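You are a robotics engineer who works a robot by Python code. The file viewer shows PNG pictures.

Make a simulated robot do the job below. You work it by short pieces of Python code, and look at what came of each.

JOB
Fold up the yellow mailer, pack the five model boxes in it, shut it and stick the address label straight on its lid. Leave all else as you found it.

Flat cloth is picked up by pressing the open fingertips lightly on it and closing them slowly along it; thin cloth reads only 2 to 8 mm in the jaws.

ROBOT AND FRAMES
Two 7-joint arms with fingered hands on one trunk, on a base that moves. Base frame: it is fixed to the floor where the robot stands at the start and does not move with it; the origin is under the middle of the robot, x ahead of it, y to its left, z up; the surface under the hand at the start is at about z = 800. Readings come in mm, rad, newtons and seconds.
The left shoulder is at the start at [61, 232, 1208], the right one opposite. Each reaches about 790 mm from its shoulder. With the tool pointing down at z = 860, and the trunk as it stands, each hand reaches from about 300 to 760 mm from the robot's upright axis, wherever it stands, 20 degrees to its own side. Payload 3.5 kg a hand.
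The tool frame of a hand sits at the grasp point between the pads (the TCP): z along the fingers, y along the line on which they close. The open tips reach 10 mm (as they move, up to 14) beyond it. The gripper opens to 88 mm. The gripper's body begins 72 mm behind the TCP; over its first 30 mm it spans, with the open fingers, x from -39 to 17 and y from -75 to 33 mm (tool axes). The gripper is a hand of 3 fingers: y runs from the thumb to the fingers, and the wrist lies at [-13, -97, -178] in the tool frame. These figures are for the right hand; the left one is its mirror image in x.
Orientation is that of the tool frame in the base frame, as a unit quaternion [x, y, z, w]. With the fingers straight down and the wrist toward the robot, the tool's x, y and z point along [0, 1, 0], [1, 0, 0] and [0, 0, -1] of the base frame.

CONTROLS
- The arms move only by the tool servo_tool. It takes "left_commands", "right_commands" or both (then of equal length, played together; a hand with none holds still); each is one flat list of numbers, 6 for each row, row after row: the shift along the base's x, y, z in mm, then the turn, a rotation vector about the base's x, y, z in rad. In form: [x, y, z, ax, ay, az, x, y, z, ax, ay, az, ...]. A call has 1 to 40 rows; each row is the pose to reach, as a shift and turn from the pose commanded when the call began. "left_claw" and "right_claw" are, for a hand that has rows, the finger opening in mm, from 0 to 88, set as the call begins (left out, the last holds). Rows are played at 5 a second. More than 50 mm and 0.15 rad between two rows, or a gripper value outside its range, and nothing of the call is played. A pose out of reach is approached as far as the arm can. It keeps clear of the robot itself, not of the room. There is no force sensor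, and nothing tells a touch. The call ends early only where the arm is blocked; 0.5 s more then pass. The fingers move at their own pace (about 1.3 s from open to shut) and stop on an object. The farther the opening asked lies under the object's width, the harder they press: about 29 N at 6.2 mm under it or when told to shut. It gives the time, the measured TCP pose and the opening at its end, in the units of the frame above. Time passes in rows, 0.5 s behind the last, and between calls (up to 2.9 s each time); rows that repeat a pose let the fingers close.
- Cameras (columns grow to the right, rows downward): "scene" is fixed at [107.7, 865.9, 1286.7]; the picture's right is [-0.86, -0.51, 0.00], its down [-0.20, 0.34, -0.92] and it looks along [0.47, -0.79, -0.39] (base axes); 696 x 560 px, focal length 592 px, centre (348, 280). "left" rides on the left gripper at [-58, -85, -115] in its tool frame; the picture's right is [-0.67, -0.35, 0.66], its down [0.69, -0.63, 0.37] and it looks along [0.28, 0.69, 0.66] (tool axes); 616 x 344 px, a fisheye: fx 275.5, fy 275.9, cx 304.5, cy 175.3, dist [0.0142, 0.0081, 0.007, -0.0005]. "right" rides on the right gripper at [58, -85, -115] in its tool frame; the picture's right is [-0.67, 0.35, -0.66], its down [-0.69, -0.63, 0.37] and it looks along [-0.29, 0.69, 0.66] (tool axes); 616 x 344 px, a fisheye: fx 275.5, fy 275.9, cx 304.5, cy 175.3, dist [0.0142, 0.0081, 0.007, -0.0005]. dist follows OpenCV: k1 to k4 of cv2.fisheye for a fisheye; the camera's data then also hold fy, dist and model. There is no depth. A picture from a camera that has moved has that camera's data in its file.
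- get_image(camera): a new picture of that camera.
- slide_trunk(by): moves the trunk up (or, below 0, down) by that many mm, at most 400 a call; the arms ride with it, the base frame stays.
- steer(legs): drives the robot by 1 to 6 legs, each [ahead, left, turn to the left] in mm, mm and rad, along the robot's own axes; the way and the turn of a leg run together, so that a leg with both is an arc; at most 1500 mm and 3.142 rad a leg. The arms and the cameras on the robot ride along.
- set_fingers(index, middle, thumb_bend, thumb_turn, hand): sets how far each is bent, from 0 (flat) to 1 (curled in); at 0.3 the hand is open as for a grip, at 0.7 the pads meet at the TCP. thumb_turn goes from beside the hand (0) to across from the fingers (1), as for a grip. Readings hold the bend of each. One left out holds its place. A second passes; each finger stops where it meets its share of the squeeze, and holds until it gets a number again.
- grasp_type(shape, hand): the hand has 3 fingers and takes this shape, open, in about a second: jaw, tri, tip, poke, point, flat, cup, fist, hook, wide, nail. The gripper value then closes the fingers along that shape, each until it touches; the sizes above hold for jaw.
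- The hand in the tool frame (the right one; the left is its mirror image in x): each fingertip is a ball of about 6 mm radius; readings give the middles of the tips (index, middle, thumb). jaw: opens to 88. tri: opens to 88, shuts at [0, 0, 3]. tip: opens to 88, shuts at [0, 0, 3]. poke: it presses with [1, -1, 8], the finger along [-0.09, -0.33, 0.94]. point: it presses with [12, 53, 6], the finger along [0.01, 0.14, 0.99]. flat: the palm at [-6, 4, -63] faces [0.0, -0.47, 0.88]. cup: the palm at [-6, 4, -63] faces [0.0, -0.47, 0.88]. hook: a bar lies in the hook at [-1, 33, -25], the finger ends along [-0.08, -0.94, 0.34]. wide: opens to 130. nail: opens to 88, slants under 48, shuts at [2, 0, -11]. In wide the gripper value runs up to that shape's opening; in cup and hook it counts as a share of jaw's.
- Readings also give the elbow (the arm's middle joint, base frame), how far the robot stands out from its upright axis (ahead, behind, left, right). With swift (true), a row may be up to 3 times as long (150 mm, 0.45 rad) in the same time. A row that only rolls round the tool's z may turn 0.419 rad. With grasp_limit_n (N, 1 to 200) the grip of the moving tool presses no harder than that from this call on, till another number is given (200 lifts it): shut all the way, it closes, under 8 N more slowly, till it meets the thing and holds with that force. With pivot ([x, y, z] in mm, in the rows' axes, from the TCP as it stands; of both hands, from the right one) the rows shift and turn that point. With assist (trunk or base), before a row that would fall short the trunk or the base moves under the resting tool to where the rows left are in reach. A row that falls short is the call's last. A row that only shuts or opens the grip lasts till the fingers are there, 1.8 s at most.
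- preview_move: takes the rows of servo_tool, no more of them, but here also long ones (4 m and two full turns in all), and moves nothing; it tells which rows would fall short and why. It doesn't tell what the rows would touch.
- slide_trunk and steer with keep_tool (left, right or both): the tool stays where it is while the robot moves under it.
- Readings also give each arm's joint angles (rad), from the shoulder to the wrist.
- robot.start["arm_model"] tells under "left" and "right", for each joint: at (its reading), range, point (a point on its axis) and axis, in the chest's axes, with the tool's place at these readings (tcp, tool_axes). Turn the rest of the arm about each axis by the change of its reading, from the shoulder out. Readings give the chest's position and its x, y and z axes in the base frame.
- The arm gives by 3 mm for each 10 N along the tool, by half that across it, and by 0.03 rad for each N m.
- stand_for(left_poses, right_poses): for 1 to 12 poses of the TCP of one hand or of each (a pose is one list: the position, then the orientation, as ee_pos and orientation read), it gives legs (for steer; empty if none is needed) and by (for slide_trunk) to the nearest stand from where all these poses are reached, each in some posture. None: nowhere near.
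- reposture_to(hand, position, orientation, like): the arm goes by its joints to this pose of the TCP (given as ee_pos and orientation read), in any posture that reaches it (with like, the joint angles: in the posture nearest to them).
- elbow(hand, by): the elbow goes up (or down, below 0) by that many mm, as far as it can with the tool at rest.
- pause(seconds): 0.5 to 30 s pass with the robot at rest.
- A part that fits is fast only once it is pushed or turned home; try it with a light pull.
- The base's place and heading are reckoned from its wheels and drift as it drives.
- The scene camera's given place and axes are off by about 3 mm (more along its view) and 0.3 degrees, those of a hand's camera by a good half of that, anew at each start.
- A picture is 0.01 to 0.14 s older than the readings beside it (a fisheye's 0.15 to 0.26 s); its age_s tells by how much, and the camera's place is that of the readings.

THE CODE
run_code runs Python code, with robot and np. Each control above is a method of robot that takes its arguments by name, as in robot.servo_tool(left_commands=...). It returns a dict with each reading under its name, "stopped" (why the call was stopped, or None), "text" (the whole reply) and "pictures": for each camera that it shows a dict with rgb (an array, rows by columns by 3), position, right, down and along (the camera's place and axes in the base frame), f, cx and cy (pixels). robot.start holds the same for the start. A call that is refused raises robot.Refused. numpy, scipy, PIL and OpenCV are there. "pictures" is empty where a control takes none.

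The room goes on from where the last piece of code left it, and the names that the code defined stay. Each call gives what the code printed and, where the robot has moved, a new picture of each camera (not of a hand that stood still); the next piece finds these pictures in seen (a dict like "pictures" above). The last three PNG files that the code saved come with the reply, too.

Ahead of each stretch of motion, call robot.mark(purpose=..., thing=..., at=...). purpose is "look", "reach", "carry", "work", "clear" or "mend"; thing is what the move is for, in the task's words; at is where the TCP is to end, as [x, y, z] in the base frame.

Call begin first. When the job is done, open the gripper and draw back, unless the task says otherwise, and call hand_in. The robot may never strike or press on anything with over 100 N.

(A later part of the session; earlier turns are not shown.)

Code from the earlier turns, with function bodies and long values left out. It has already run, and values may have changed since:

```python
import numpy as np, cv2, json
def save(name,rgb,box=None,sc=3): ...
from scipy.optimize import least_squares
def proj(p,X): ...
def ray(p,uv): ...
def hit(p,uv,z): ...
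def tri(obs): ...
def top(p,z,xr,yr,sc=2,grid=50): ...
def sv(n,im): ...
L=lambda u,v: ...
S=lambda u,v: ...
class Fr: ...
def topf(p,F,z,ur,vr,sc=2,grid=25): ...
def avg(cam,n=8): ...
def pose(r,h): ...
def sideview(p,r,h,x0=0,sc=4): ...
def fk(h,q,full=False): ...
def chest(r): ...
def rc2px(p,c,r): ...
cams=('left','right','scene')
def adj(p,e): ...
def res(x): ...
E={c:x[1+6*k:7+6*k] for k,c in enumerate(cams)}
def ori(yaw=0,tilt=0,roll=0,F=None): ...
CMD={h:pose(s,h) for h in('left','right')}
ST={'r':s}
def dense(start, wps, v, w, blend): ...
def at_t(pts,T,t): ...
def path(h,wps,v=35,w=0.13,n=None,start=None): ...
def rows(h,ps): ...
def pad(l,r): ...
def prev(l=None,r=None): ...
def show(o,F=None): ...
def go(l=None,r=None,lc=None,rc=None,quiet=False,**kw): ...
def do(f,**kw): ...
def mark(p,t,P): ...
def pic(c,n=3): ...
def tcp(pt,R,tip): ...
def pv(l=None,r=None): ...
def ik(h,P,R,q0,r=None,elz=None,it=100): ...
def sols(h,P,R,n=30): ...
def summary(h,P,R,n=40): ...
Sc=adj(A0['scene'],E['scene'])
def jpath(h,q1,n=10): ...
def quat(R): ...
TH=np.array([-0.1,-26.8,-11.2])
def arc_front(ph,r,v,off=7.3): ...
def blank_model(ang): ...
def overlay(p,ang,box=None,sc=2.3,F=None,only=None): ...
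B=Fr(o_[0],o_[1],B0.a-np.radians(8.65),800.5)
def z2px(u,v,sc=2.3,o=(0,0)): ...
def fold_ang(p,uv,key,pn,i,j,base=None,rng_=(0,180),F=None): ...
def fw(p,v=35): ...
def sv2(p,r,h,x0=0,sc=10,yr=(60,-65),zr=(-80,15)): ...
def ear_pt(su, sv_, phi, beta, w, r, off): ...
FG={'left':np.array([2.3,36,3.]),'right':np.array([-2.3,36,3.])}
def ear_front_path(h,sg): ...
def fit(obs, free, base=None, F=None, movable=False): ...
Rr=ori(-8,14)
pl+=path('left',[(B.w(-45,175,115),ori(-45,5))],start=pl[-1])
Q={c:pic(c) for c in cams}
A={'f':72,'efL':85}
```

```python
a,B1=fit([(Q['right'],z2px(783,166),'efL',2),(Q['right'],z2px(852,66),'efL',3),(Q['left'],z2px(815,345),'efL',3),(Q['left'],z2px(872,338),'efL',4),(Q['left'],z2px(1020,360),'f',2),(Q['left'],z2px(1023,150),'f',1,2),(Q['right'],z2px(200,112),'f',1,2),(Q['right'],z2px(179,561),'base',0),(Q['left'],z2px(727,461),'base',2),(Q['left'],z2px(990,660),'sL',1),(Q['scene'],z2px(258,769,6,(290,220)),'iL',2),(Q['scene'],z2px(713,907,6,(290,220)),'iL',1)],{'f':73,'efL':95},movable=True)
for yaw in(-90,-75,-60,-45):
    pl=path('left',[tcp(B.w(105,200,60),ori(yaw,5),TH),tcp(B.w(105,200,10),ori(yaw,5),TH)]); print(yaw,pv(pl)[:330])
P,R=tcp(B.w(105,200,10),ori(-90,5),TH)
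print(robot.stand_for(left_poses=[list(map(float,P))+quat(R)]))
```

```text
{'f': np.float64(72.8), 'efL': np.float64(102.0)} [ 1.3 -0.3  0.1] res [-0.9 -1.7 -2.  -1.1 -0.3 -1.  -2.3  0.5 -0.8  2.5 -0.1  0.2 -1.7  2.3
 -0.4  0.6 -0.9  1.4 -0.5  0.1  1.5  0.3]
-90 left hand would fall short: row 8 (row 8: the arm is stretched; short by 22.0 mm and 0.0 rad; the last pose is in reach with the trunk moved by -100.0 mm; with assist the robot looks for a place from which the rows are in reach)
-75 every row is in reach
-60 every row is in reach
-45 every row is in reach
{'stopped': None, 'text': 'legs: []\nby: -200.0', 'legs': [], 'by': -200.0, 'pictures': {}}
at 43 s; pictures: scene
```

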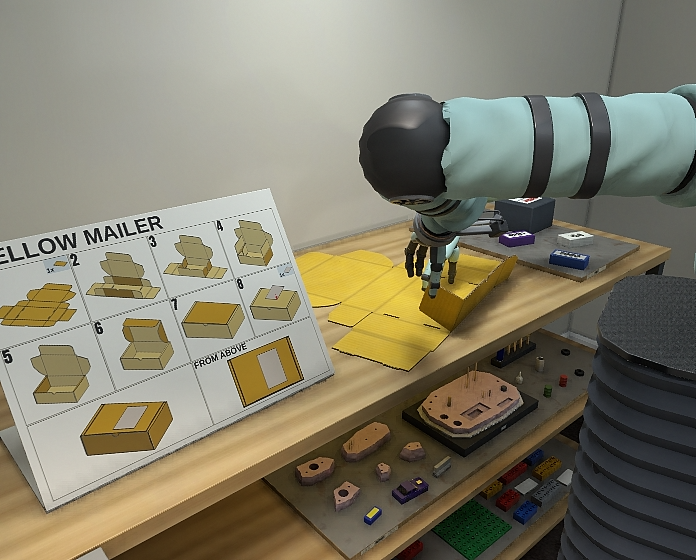

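```python
B=Fr(B.o[0]+1.0,B.o[1]-0.3,B.a,800.5)
TH=np.array([0,-28.3,-12.0])
Rl=ori(-75,8)
mark('reach','left back ear of the mailer',tcp(B.w(105,200,8),Rl,TH)[0])
do('grasp_type',shape='nail',hand='left')
pl=path('left',[tcp(B.w(40,215,95),ori(-65,8),TH)+(35,),tcp(B.w(98,204,35),Rl,TH)+(30,),tcp(B.w(101,202,13),Rl,TH)+(12,)])
t=pv(pl); print(t)
if t.startswith('every'):
    o=go(pl,lc=44)
    Q={c:pic(c) for c in cams}; A={'f':73,'efL':102}
    sv('a.png',overlay(Q['left'],A,(200,150,460,344),5)); sv('c.png',overlay(Q['scene'],A,(290,220,460,390),8))
```

```text
t 43.9 stopped None
left tcp(box) [-45.3 175.3 114.3] err [ 0.7 -0.  -0.7] [0.1 0.2 0.5] w 77.6 nail [0.31, 0.9, 0.34, 0.98]
   tips tool [[0.3, 49.6, 0.9], [8.0, -3.1, -35.3], [0.0, -50.4, 0.5]] box [[-9.8, 140.8, 117.5], [-43.9, 185.3, 149.2], [-81.1, 210.5, 109.6]]
   q [1.48, 0.944, -1.623, 2.077, 0.918, -0.84, 1.321] elbow [319.0, 392.8, 1196.5]
right tcp(box) [  8.4 -48.7  11.8] err [0.6 1.1 6.8] [ 0.2 -0.2  0.2] w 67.3 jaw [0.39, 0.39, 0.39, 0.99]
   tips tool [[5.4, 39.4, 3.0], [-8.8, 40.4, 2.5], [0.6, -41.0, 1.7]] box [[7.3, -8.9, 8.9], [21.5, -9.5, 9.5], [3.4, -89.4, 9.9]]
   q [0.86, 0.853, -0.923, 1.395, 2.018, -1.173, -0.731] elbow [258.1, -418.9, 1053.3]
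chest [2.9, -0.9, 1184.4] [-1.4, 4.1, 0.002]
every row is in reach
t 46.6 stopped None
left tcp(box) [108.7 172.3   5. ] err [ 0.  -1.  -0.1] [ 0.1 -0.1  0. ] w 44.1 nail [0.57, 0.93, 0.38, 1.0]
   tips tool [[-0.1, 27.8, -10.7], [8.0, -2.1, -39.2], [0.8, -29.0, -10.6]] box [[115.4, 147.1, 19.4], [114.4, 181.5, 43.6], [101.7, 201.6, 11.5]]
   q [1.573, 0.295, -2.461, 0.688, 0.408, 0.815, 1.082] elbow [358.5, 221.4, 1140.5]
right tcp(box) [  8.3 -48.9  11.8] err [0.5 0.9 6.8] [ 0.2 -0.2  0.2] w 67.4 jaw [0.39, 0.39, 0.39, 0.99]
   tips tool [[5.4, 39.4, 3.0], [-9.0, 41.9, 2.0], [0.6, -41.0, 1.7]] box [[7.2, -9.1, 8.9], [21.8, -8.2, 10.0], [3.3, -89.6, 9.9]]
   q [0.859, 0.853, -0.925, 1.395, 2.016, -1.171, -0.731] elbow [258.1, -418.9, 1053.3]
chest [3.0, 0.9, 1184.4] [-1.4, 4.1, 0.002]
at 47 s; pictures: scene, left, a.png, c.png
```

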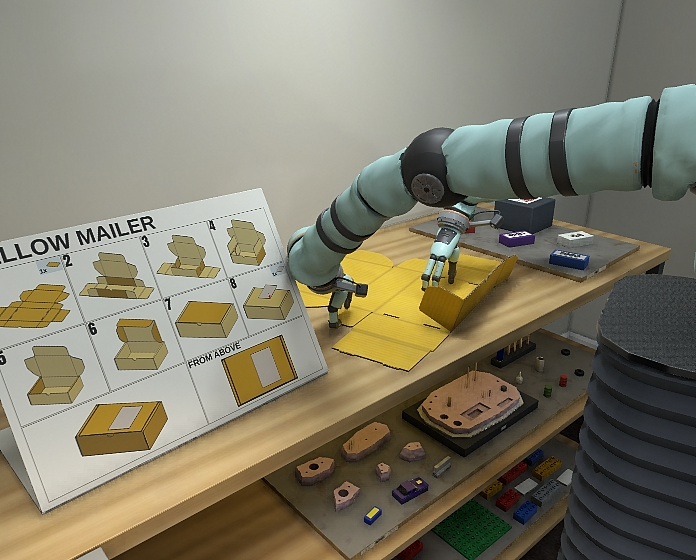

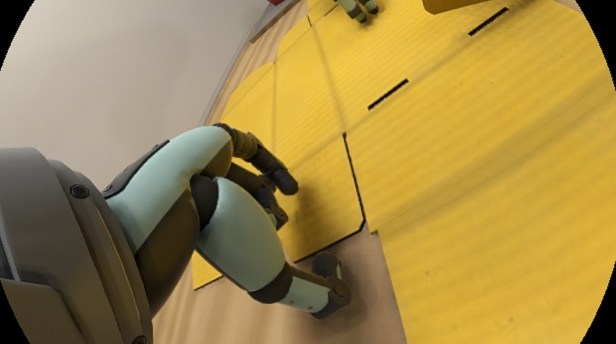

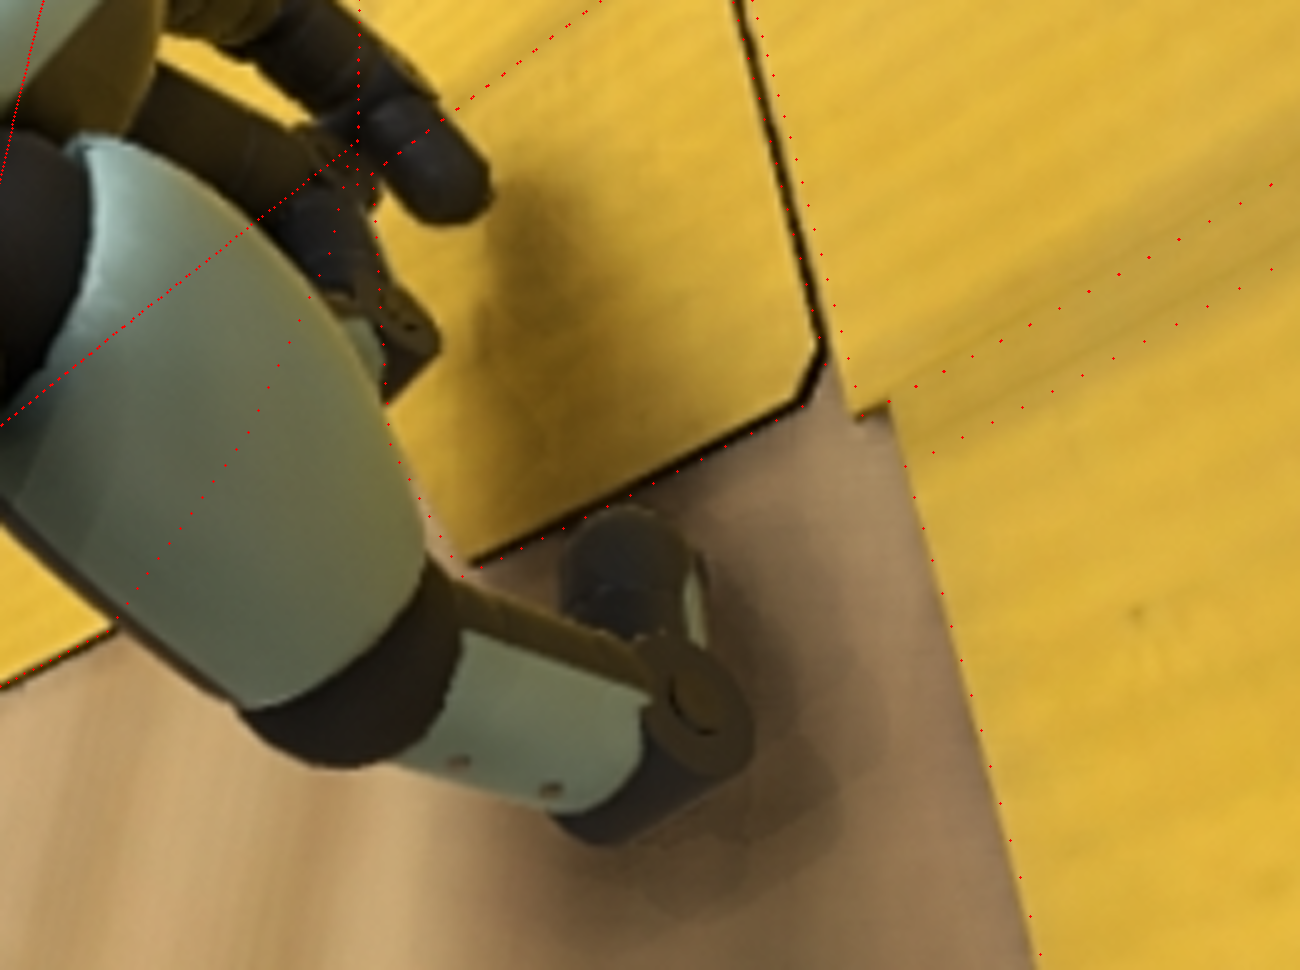

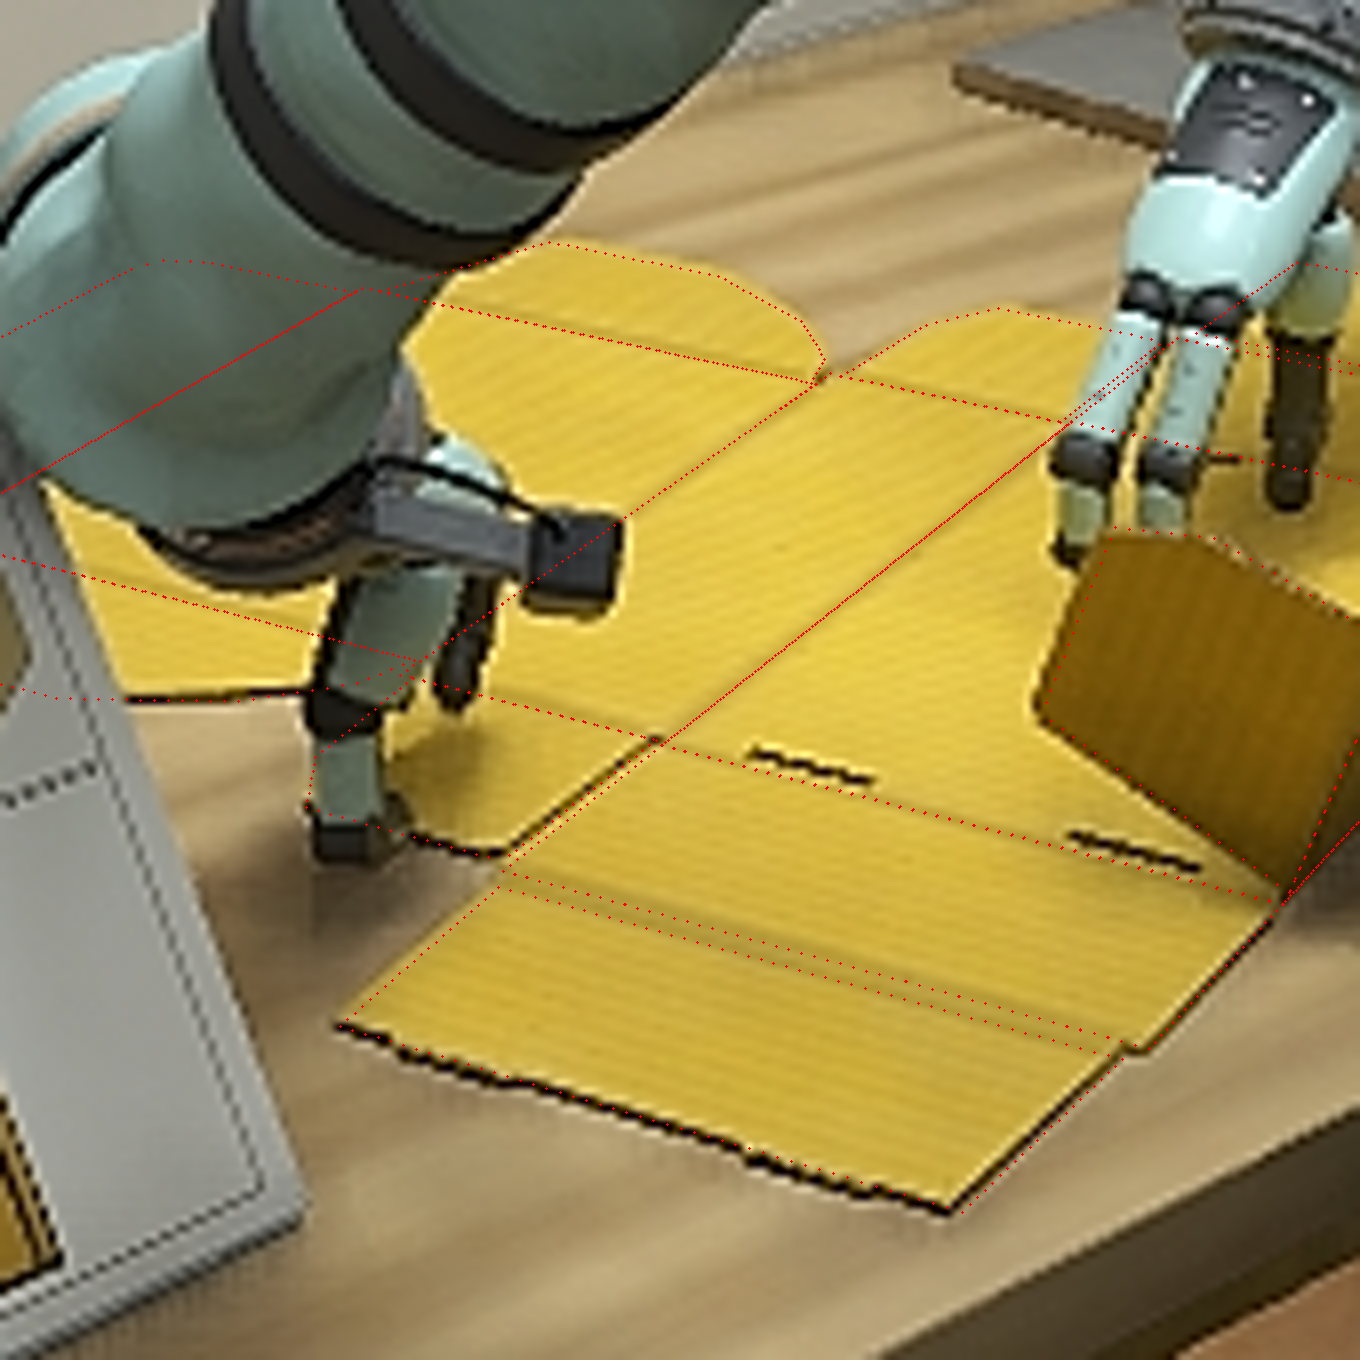

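```python
bl=hit(Sc,(44,512),801); br=hit(Sc,(327,372),801); ed=(br-bl)/np.linalg.norm(br-bl)
d=ray(Sc,(261,188)); ctr=Sc['position']+((br-Sc['position'])@ed)/(d@ed)*d; print('card',bl,br,ctr)
ga,gb=np.meshgrid(np.linspace(0,1,40),np.linspace(0,1,30))
CARD=(br+ga[...,None]*(bl-br)+gb[...,None]*(ctr-br)).reshape(-1,3)
def segd(X,a,b):
    t=np.clip((X-a)@(b-a)/((b-a)@(b-a)+1e-9),0,1); return np.linalg.norm(X-a-t[:,None]*(b-a),axis=1)
def caps(h,P,R,el=None):
    m=np.array([-1,1,1]) if h=='left' else np.ones(3); f=lambda *p:P+R@(np.array(p,float)*m)
    w=f(-13,-97,-178)
    c={'wrist':(w,f(-13,-70,-142),46),'cuff':(f(-13,-48,-113),f(-13,-52,-118),34),'cam':(f(58,-85,-115),f(62,-95,-125),19),'camarm':(f(10,-75,-125),f(58,-90,-120),10),
       'palm1':(f(8,24,-64),f(3,-30,-92),12),'palm2':(f(-18,24,-64),f(-24,-30,-92),12),'thumb':(f(2,-20,-68),f(0,-34,-44),15)}
    if el is not None: c['fore']=(w,el,48)
    return c
def cardgap(ps,h='left'):
    el=np.array(ST['r'][h+'_elbow']); g=[(segd(CARD,a,b).min()-r,n,i) for i,(P,R) in enumerate(ps) for n,(a,b,r) in caps(h,P,R,el).items()]
    return min(g)
print(cardgap([CMD['left']]))
TH=np.array([0.8,-29.0,-10.6])
pl=path('left',[tcp(B.w(102,197,7.5),Rl,TH)+(4,),tcp(B.w(104,187.5,7.5),Rl,TH)+(3,)])
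mark('reach','left back ear of the mailer',pl[-1][0])
o=go(pl)
Q={c:pic(c) for c in cams}
sv('a.png',overlay(Q['left'],A,(250,200,400,330),9,only=['x'])); sv('c.png',overlay(Q['scene'],A,(310,290,390,350),14,only=['x']))
```

```text
card [644.70631925 606.22734897 801.        ] [532.63208912 204.05899669 801.        ] [ 674.26815019  164.58857985 1064.34391701]
(np.float64(-8.990180400109395), 'fore', 0)
t 48.0 stopped None
left tcp(box) [110.6 158.4   2.6] err [-0.5  0.3  1.6] [ 0.3 -0.1  0. ] w 44.1 nail [0.57, 0.93, 0.38, 1.0]
   tips tool [[-0.1, 27.8, -10.7], [8.0, -2.1, -39.2], [0.8, -29.0, -10.6]] box [[117.2, 133.1, 17.0], [116.3, 167.6, 41.2], [103.5, 187.7, 9.2]]
   q [1.534, 0.258, -2.398, 0.604, 0.295, 0.82, 1.159] elbow [354.9, 214.5, 1125.0]
right tcp(box) [  8.3 -48.8  11.8] err [0.5 1.  6.8] [ 0.3 -0.5  0.1] w 67.4 jaw [0.39, 0.39, 0.39, 0.99]
   tips tool [[5.4, 39.4, 3.0], [-9.0, 41.9, 2.0], [0.6, -41.0, 1.7]] box [[7.3, -9.0, 9.0], [21.9, -8.1, 10.1], [3.3, -89.5, 9.8]]
   q [0.86, 0.853, -0.925, 1.395, 2.016, -1.171, -0.731] elbow [258.1, -418.9, 1053.3]
chest [2.9, 1.0, 1184.2] [-1.4, 4.1, 0.002]
at 48 s; pictures: scene, left, a.png, c.png
```

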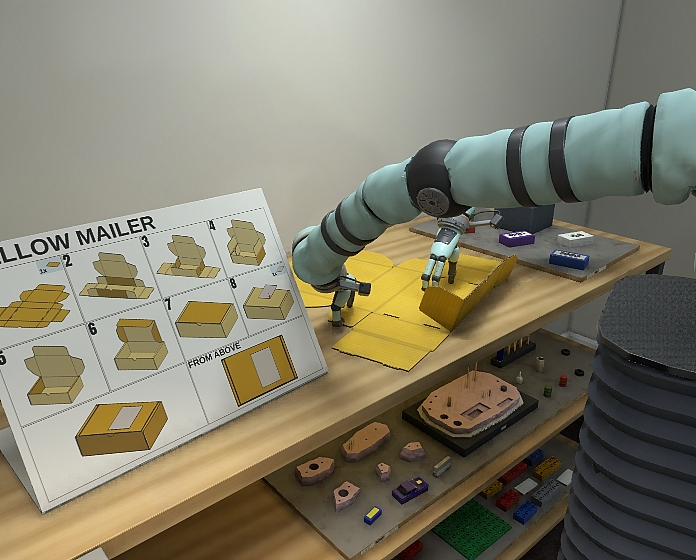

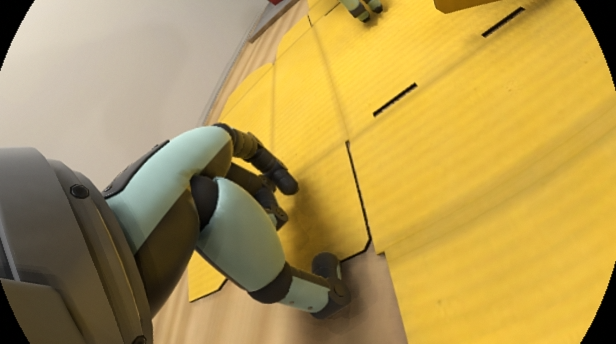

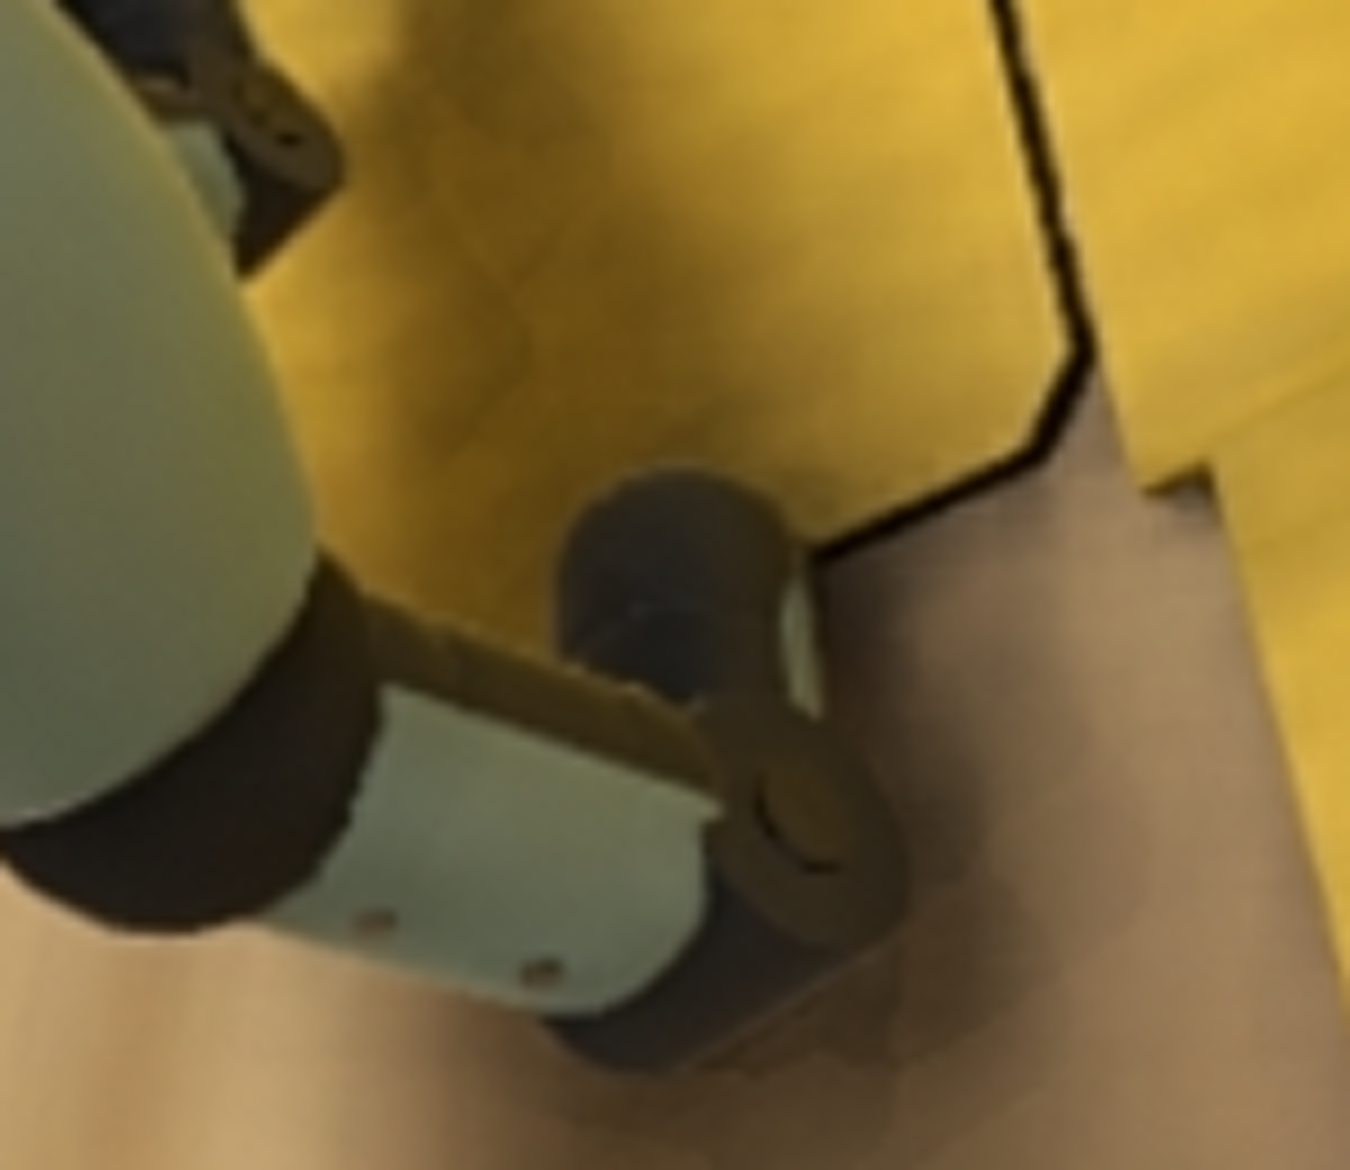

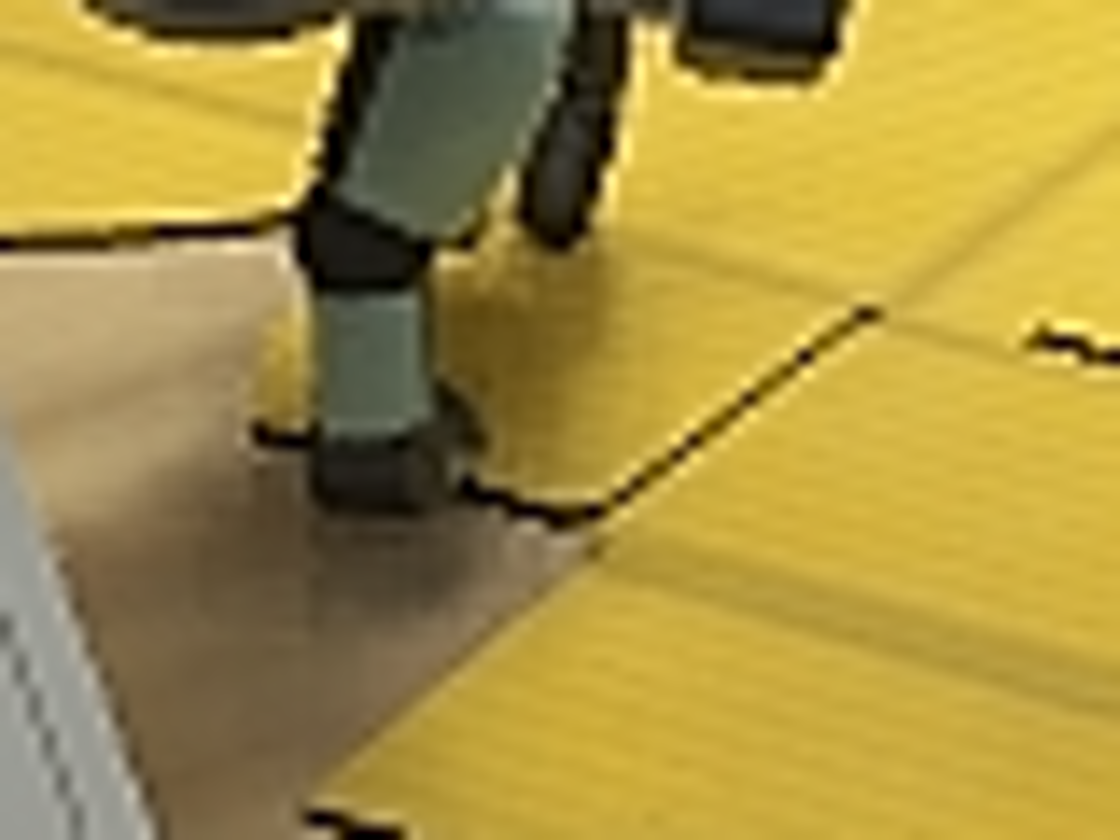

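```python
pl=[tcp(B.w(104,v,z),Rl,TH) for v,z in[(186.3,7.5),(185.3,7.5),(185.2,10),(185,14),(184.4,19),(183.3,25)]]
mark('work','left back ear of the mailer',pl[-1][0])
o=go(pl)
Q={c:pic(c) for c in cams}
sv('a.png',overlay(Q['left'],A,(250,200,400,330),9,only=['x'])); sv('c.png',overlay(Q['scene'],A,(310,290,390,350),14,only=['x']))
```

```text
t 49.6 stopped None
left tcp(box) [112.  154.   19.3] err [0.9 0.1 0.8] [ 0.1 -0.1  0. ] w 44.0 nail [0.57, 0.93, 0.38, 1.0]
   tips tool [[-0.1, 27.8, -10.7], [8.0, -2.1, -39.2], [0.0, -28.6, -11.5]] box [[118.6, 128.8, 33.7], [117.7, 163.2, 57.9], [104.2, 182.9, 26.8]]
   q [1.552, 0.328, -2.225, 0.698, 0.084, 0.75, 1.272] elbow [359.0, 226.6, 1143.8]
right tcp(box) [  8.3 -48.8  11.8] err [0.5 1.  6.8] [ 0.2 -0.4  0.2] w 67.4 jaw [0.39, 0.39, 0.39, 0.99]
   tips tool [[5.4, 39.4, 3.0], [-9.0, 41.9, 2.0], [0.6, -41.0, 1.7]] box [[7.2, -9.0, 8.9], [21.8, -8.1, 10.0], [3.3, -89.5, 9.9]]
   q [0.859, 0.852, -0.925, 1.395, 2.016, -1.171, -0.733] elbow [257.5, -418.2, 1051.7]
chest [3.0, 0.9, 1184.6] [-1.4, 4.1, 0.002]
at 50 s; pictures: scene, left, a.png, c.png
```

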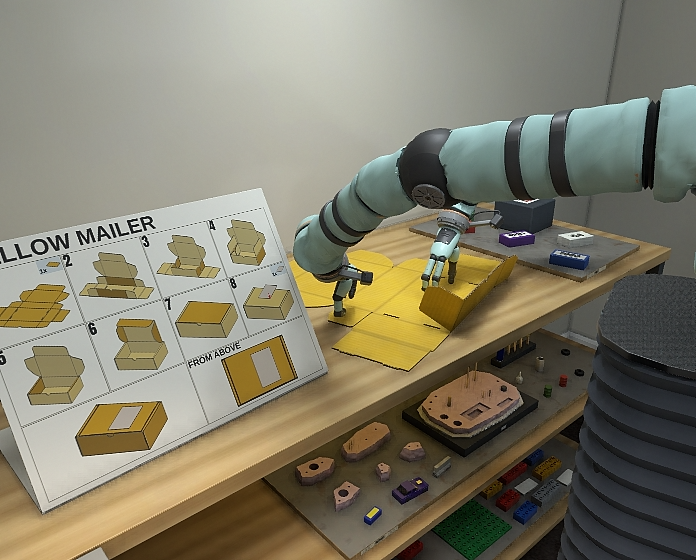

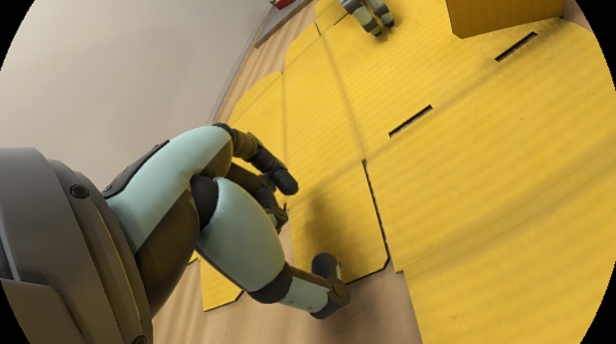

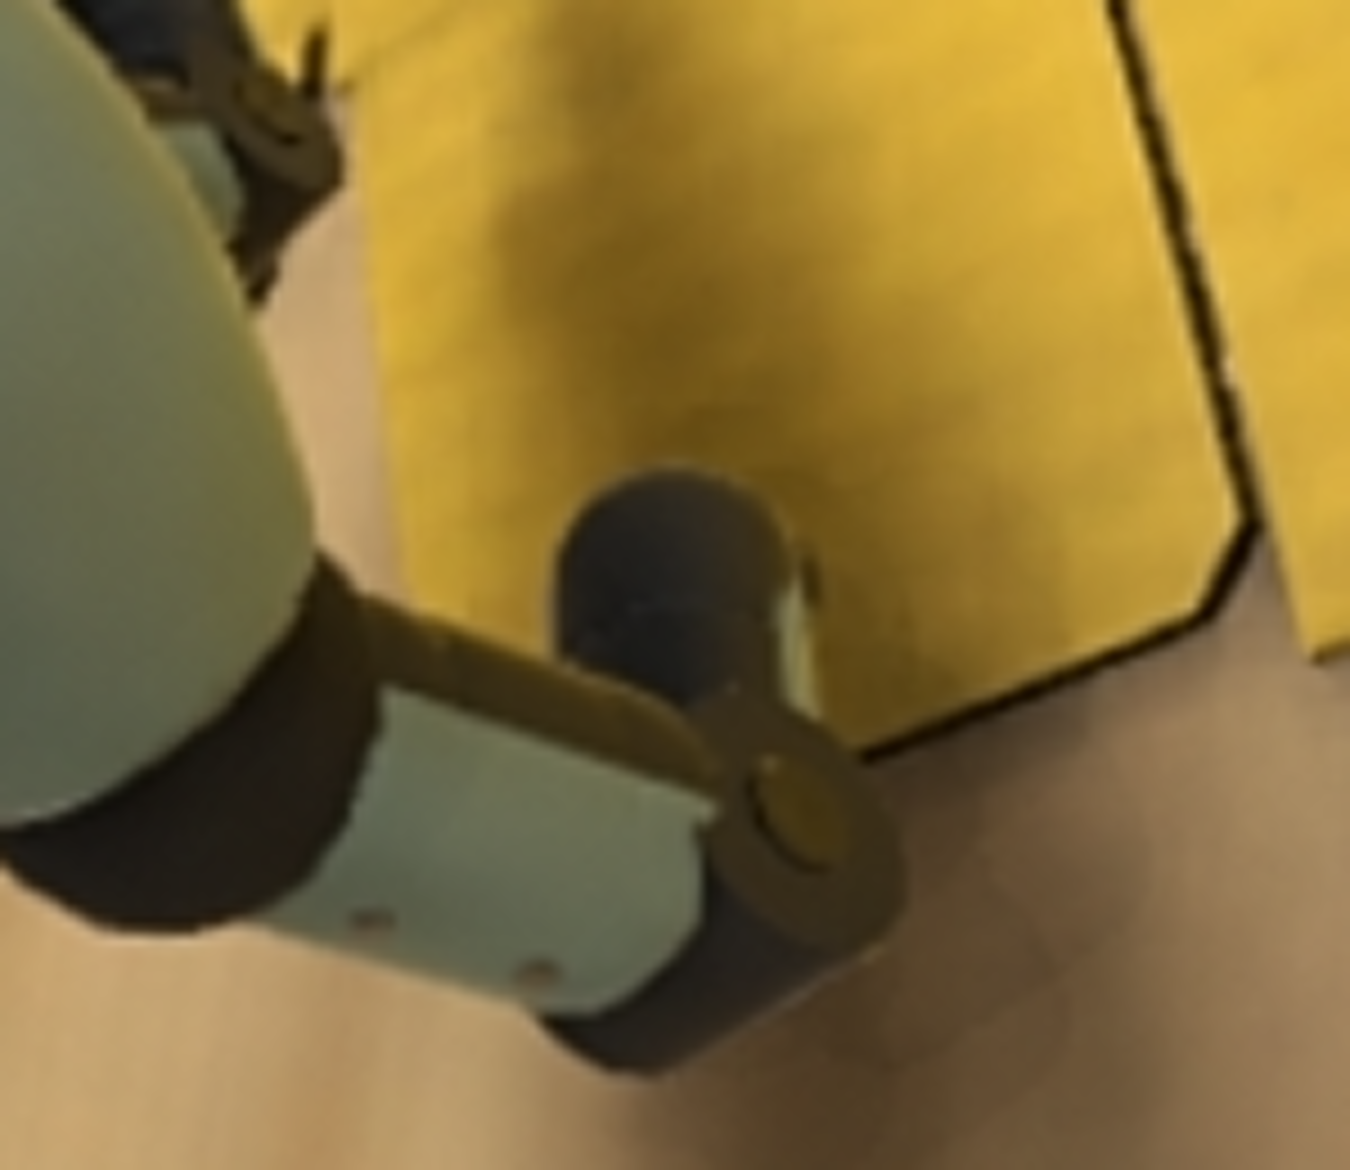

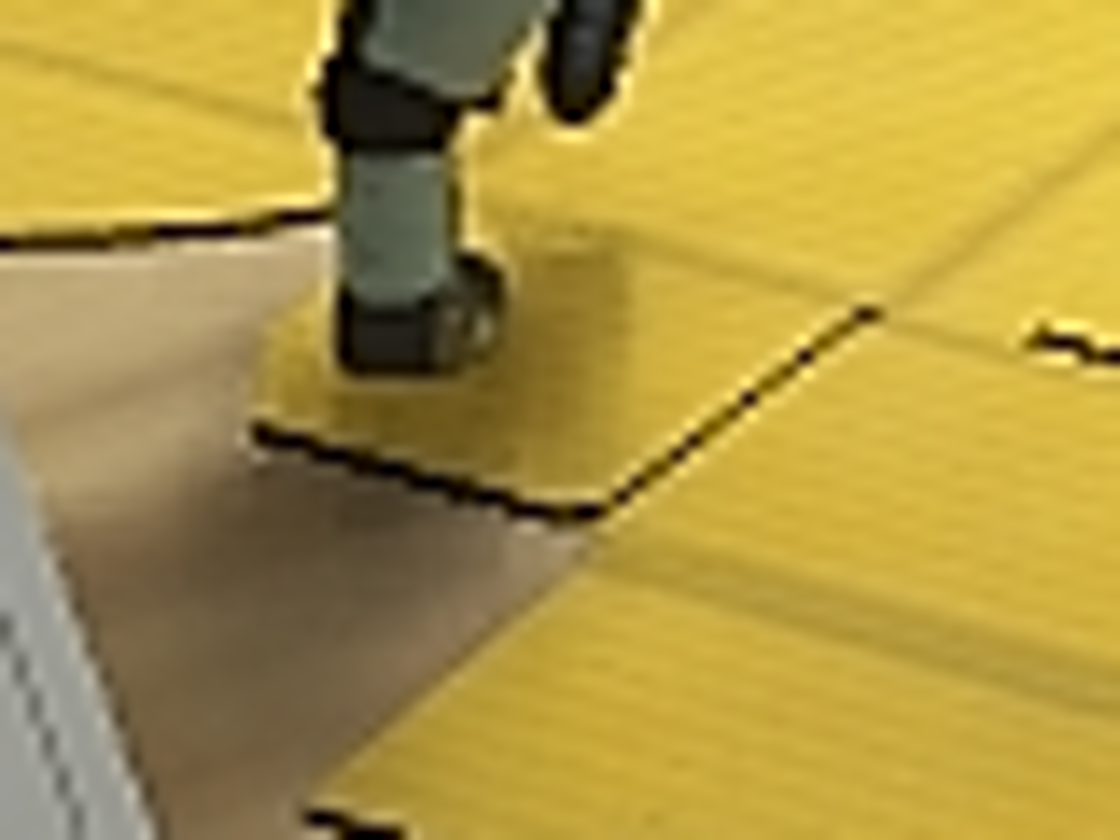

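```python
o=ST['r']; Q={c:pic(c,10) for c in cams}
sv('a.png',topf(Q['left'],B,3.2,(20,150),(100,230),9,grid=10))
p=Q['left']; a=p['rgb'][235:325,295:375]; a=(255*(a/255.)**0.55).astype(np.uint8)
im=cv2.resize(a,None,fx=14,fy=14,interpolation=cv2.INTER_CUBIC)
P,R=pose(o,'left'); t=np.array(o['left_fingertips'][2])
for dy,dz,col in[(0,0,(0,255,0)),(0,8,(255,0,0)),(4,8,(255,0,255)),(-4,8,(0,255,255))]:
    for dx in(-5,0,5):
        q=(proj(p,P+R@(t+[dx,dy,dz]))-[295,235]+.5)*14; cv2.circle(im,(int(q[0]),int(q[1])),4,col,-1)
sv('b.png',im)
sv('c.png',overlay(Q['right'],A,(250,0,450,130),7))
```

```text
at 50 s; pictures: a.png, b.png, c.png
```

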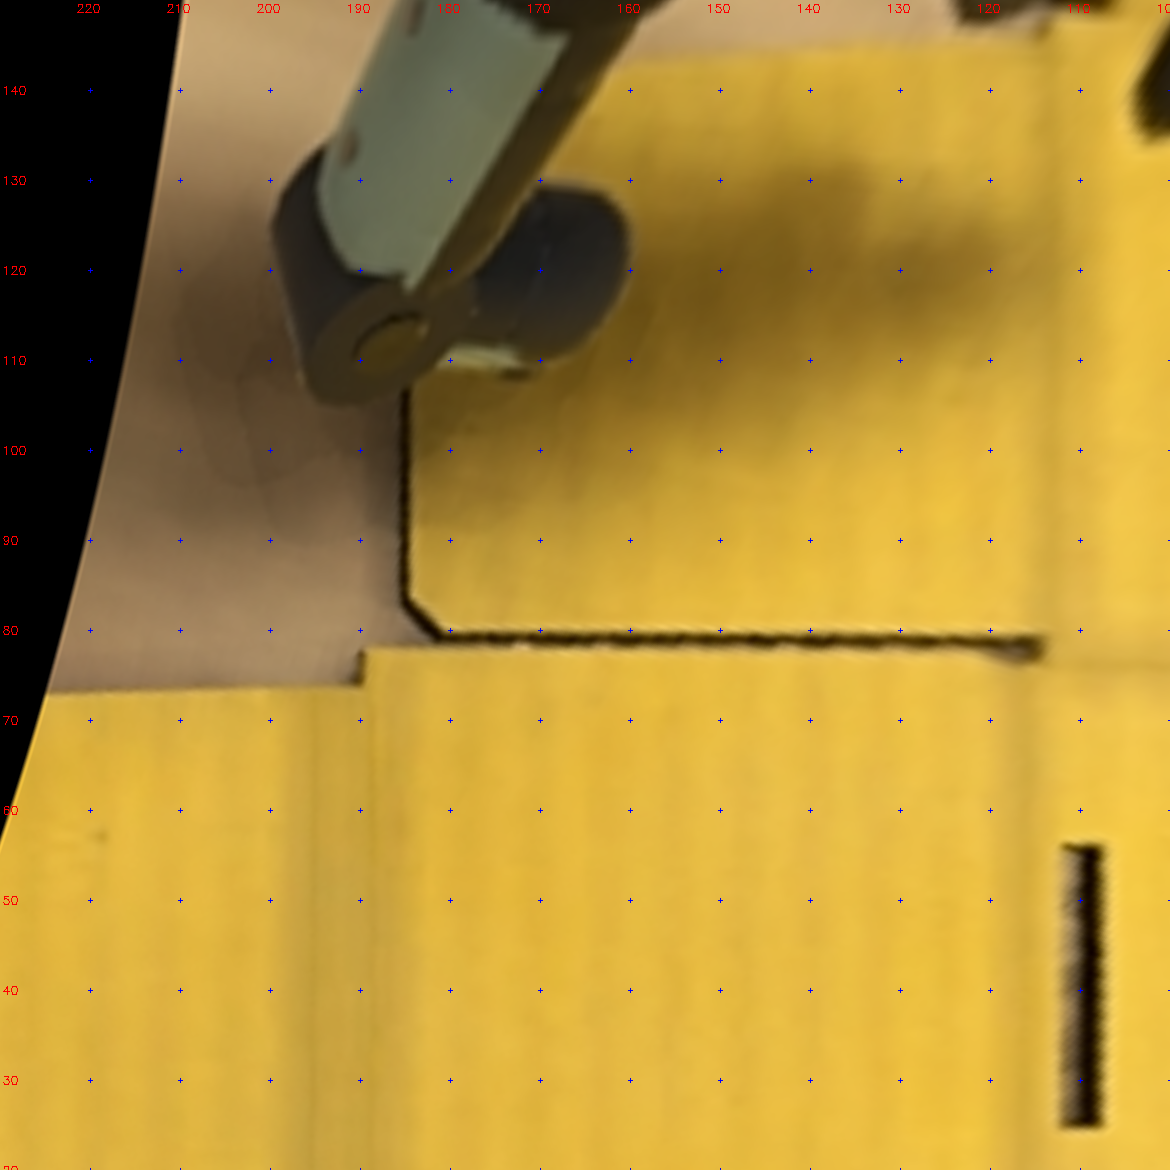

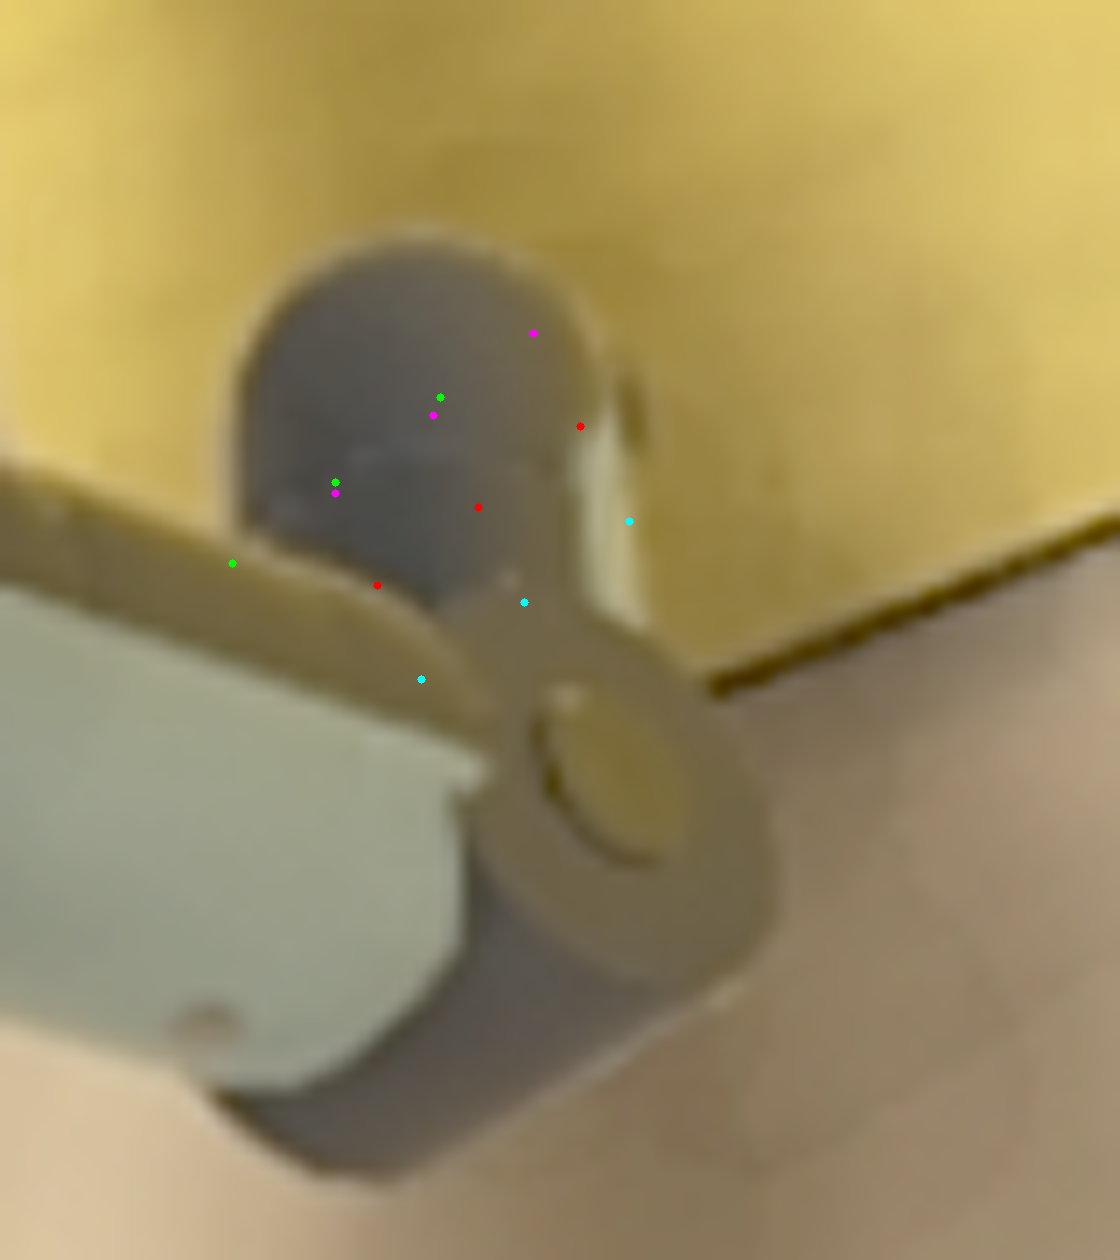

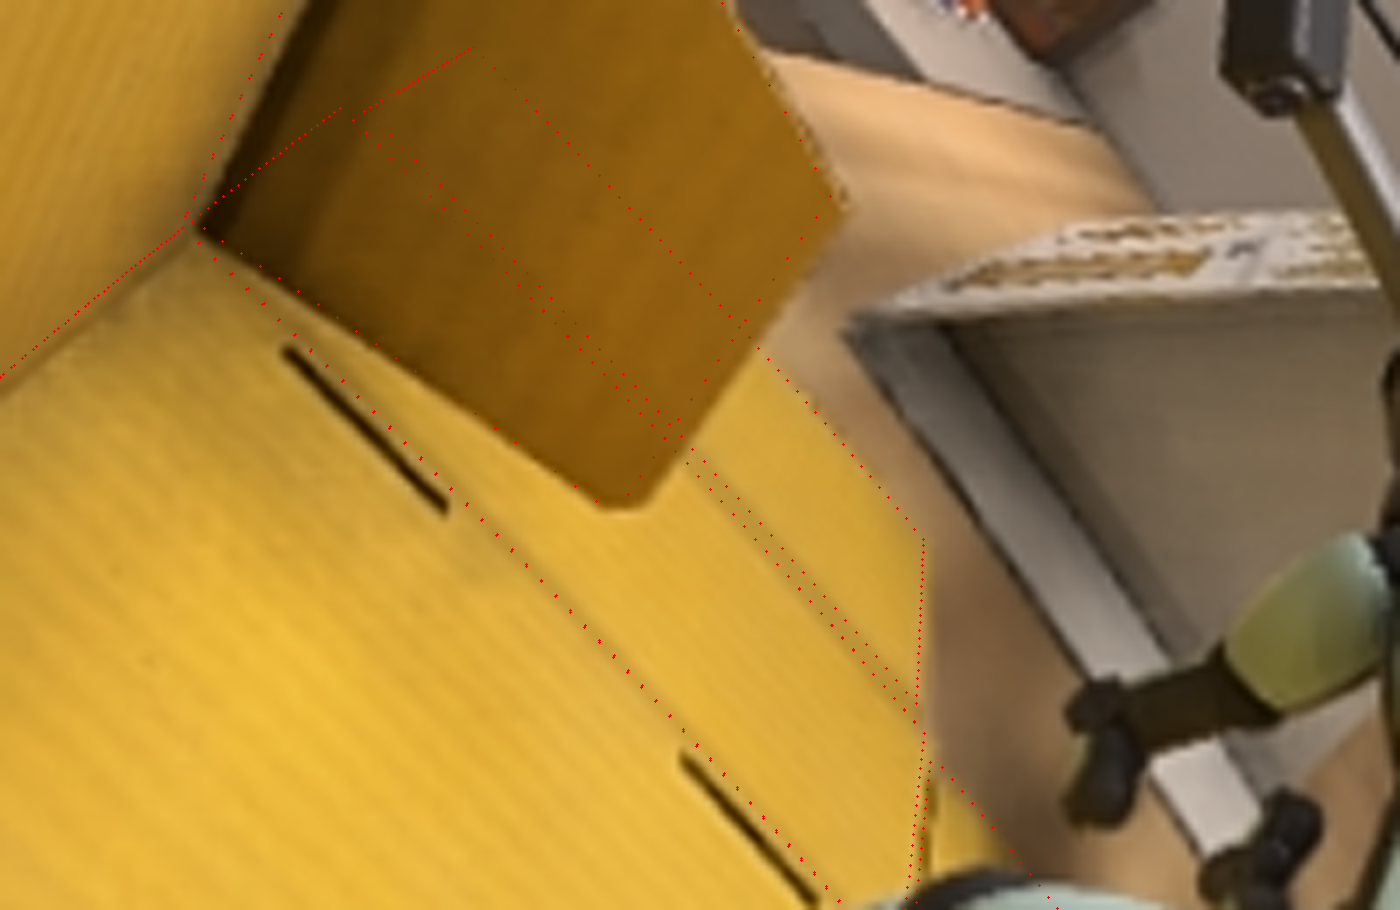

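```python
HIST=[]
def look(n=4,cs=cams):
    global Q
    raw={c:avg(c,n) for c in cs}; HIST.append((ST['r'],raw)); Q={c:adj(raw[c],E[c]) for c in cs}; return Q
look()
pl=[tcp(B.w(104,v,z),Rl,TH) for v,z in[(189,18),(191,11),(190,7),(187,7),(184.5,7),(182.5,7)]]
mark('mend','left back ear of the mailer',pl[-1][0])
o=go(pl); look()
sv('a.png',overlay(Q['left'],A,(250,200,400,330),9,only=['x'])); sv('c.png',overlay(Q['scene'],A,(310,290,390,350),14,only=['x']))
sv('b.png',topf(Q['left'],B,3.2,(20,150),(100,230),7,grid=10))
```

```text
t 51.1 stopped None
left tcp(box) [112.1 154.7   0.8] err [1.  1.6 0.3] [ 0.3 -0.1  0. ] w 44.5 nail [0.57, 0.93, 0.38, 1.0]
   tips tool [[-0.1, 27.8, -10.7], [8.0, -2.1, -39.2], [0.0, -28.6, -11.5]] box [[118.7, 129.4, 15.2], [117.8, 163.9, 39.4], [104.3, 183.5, 8.3]]
   q [1.489, 0.271, -2.229, 0.567, 0.061, 0.81, 1.258] elbow [351.7, 217.5, 1118.3]
right tcp(box) [  8.3 -48.8  11.8] err [0.5 1.  6.8] [ 0.2 -0.5  0.1] w 67.4 jaw [0.39, 0.39, 0.39, 0.99]
   tips tool [[5.4, 39.4, 3.0], [-9.0, 41.9, 2.0], [0.6, -41.0, 1.7]] box [[7.3, -9.0, 8.9], [21.9, -8.1, 10.1], [3.3, -89.5, 9.9]]
   q [0.859, 0.852, -0.925, 1.393, 2.016, -1.169, -0.733] elbow [257.5, -418.2, 1051.7]
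chest [2.6, 1.0, 1184.7] [-1.4, 4.1, 0.002]
at 51 s; pictures: scene, left, a.png, c.png, b.png
```

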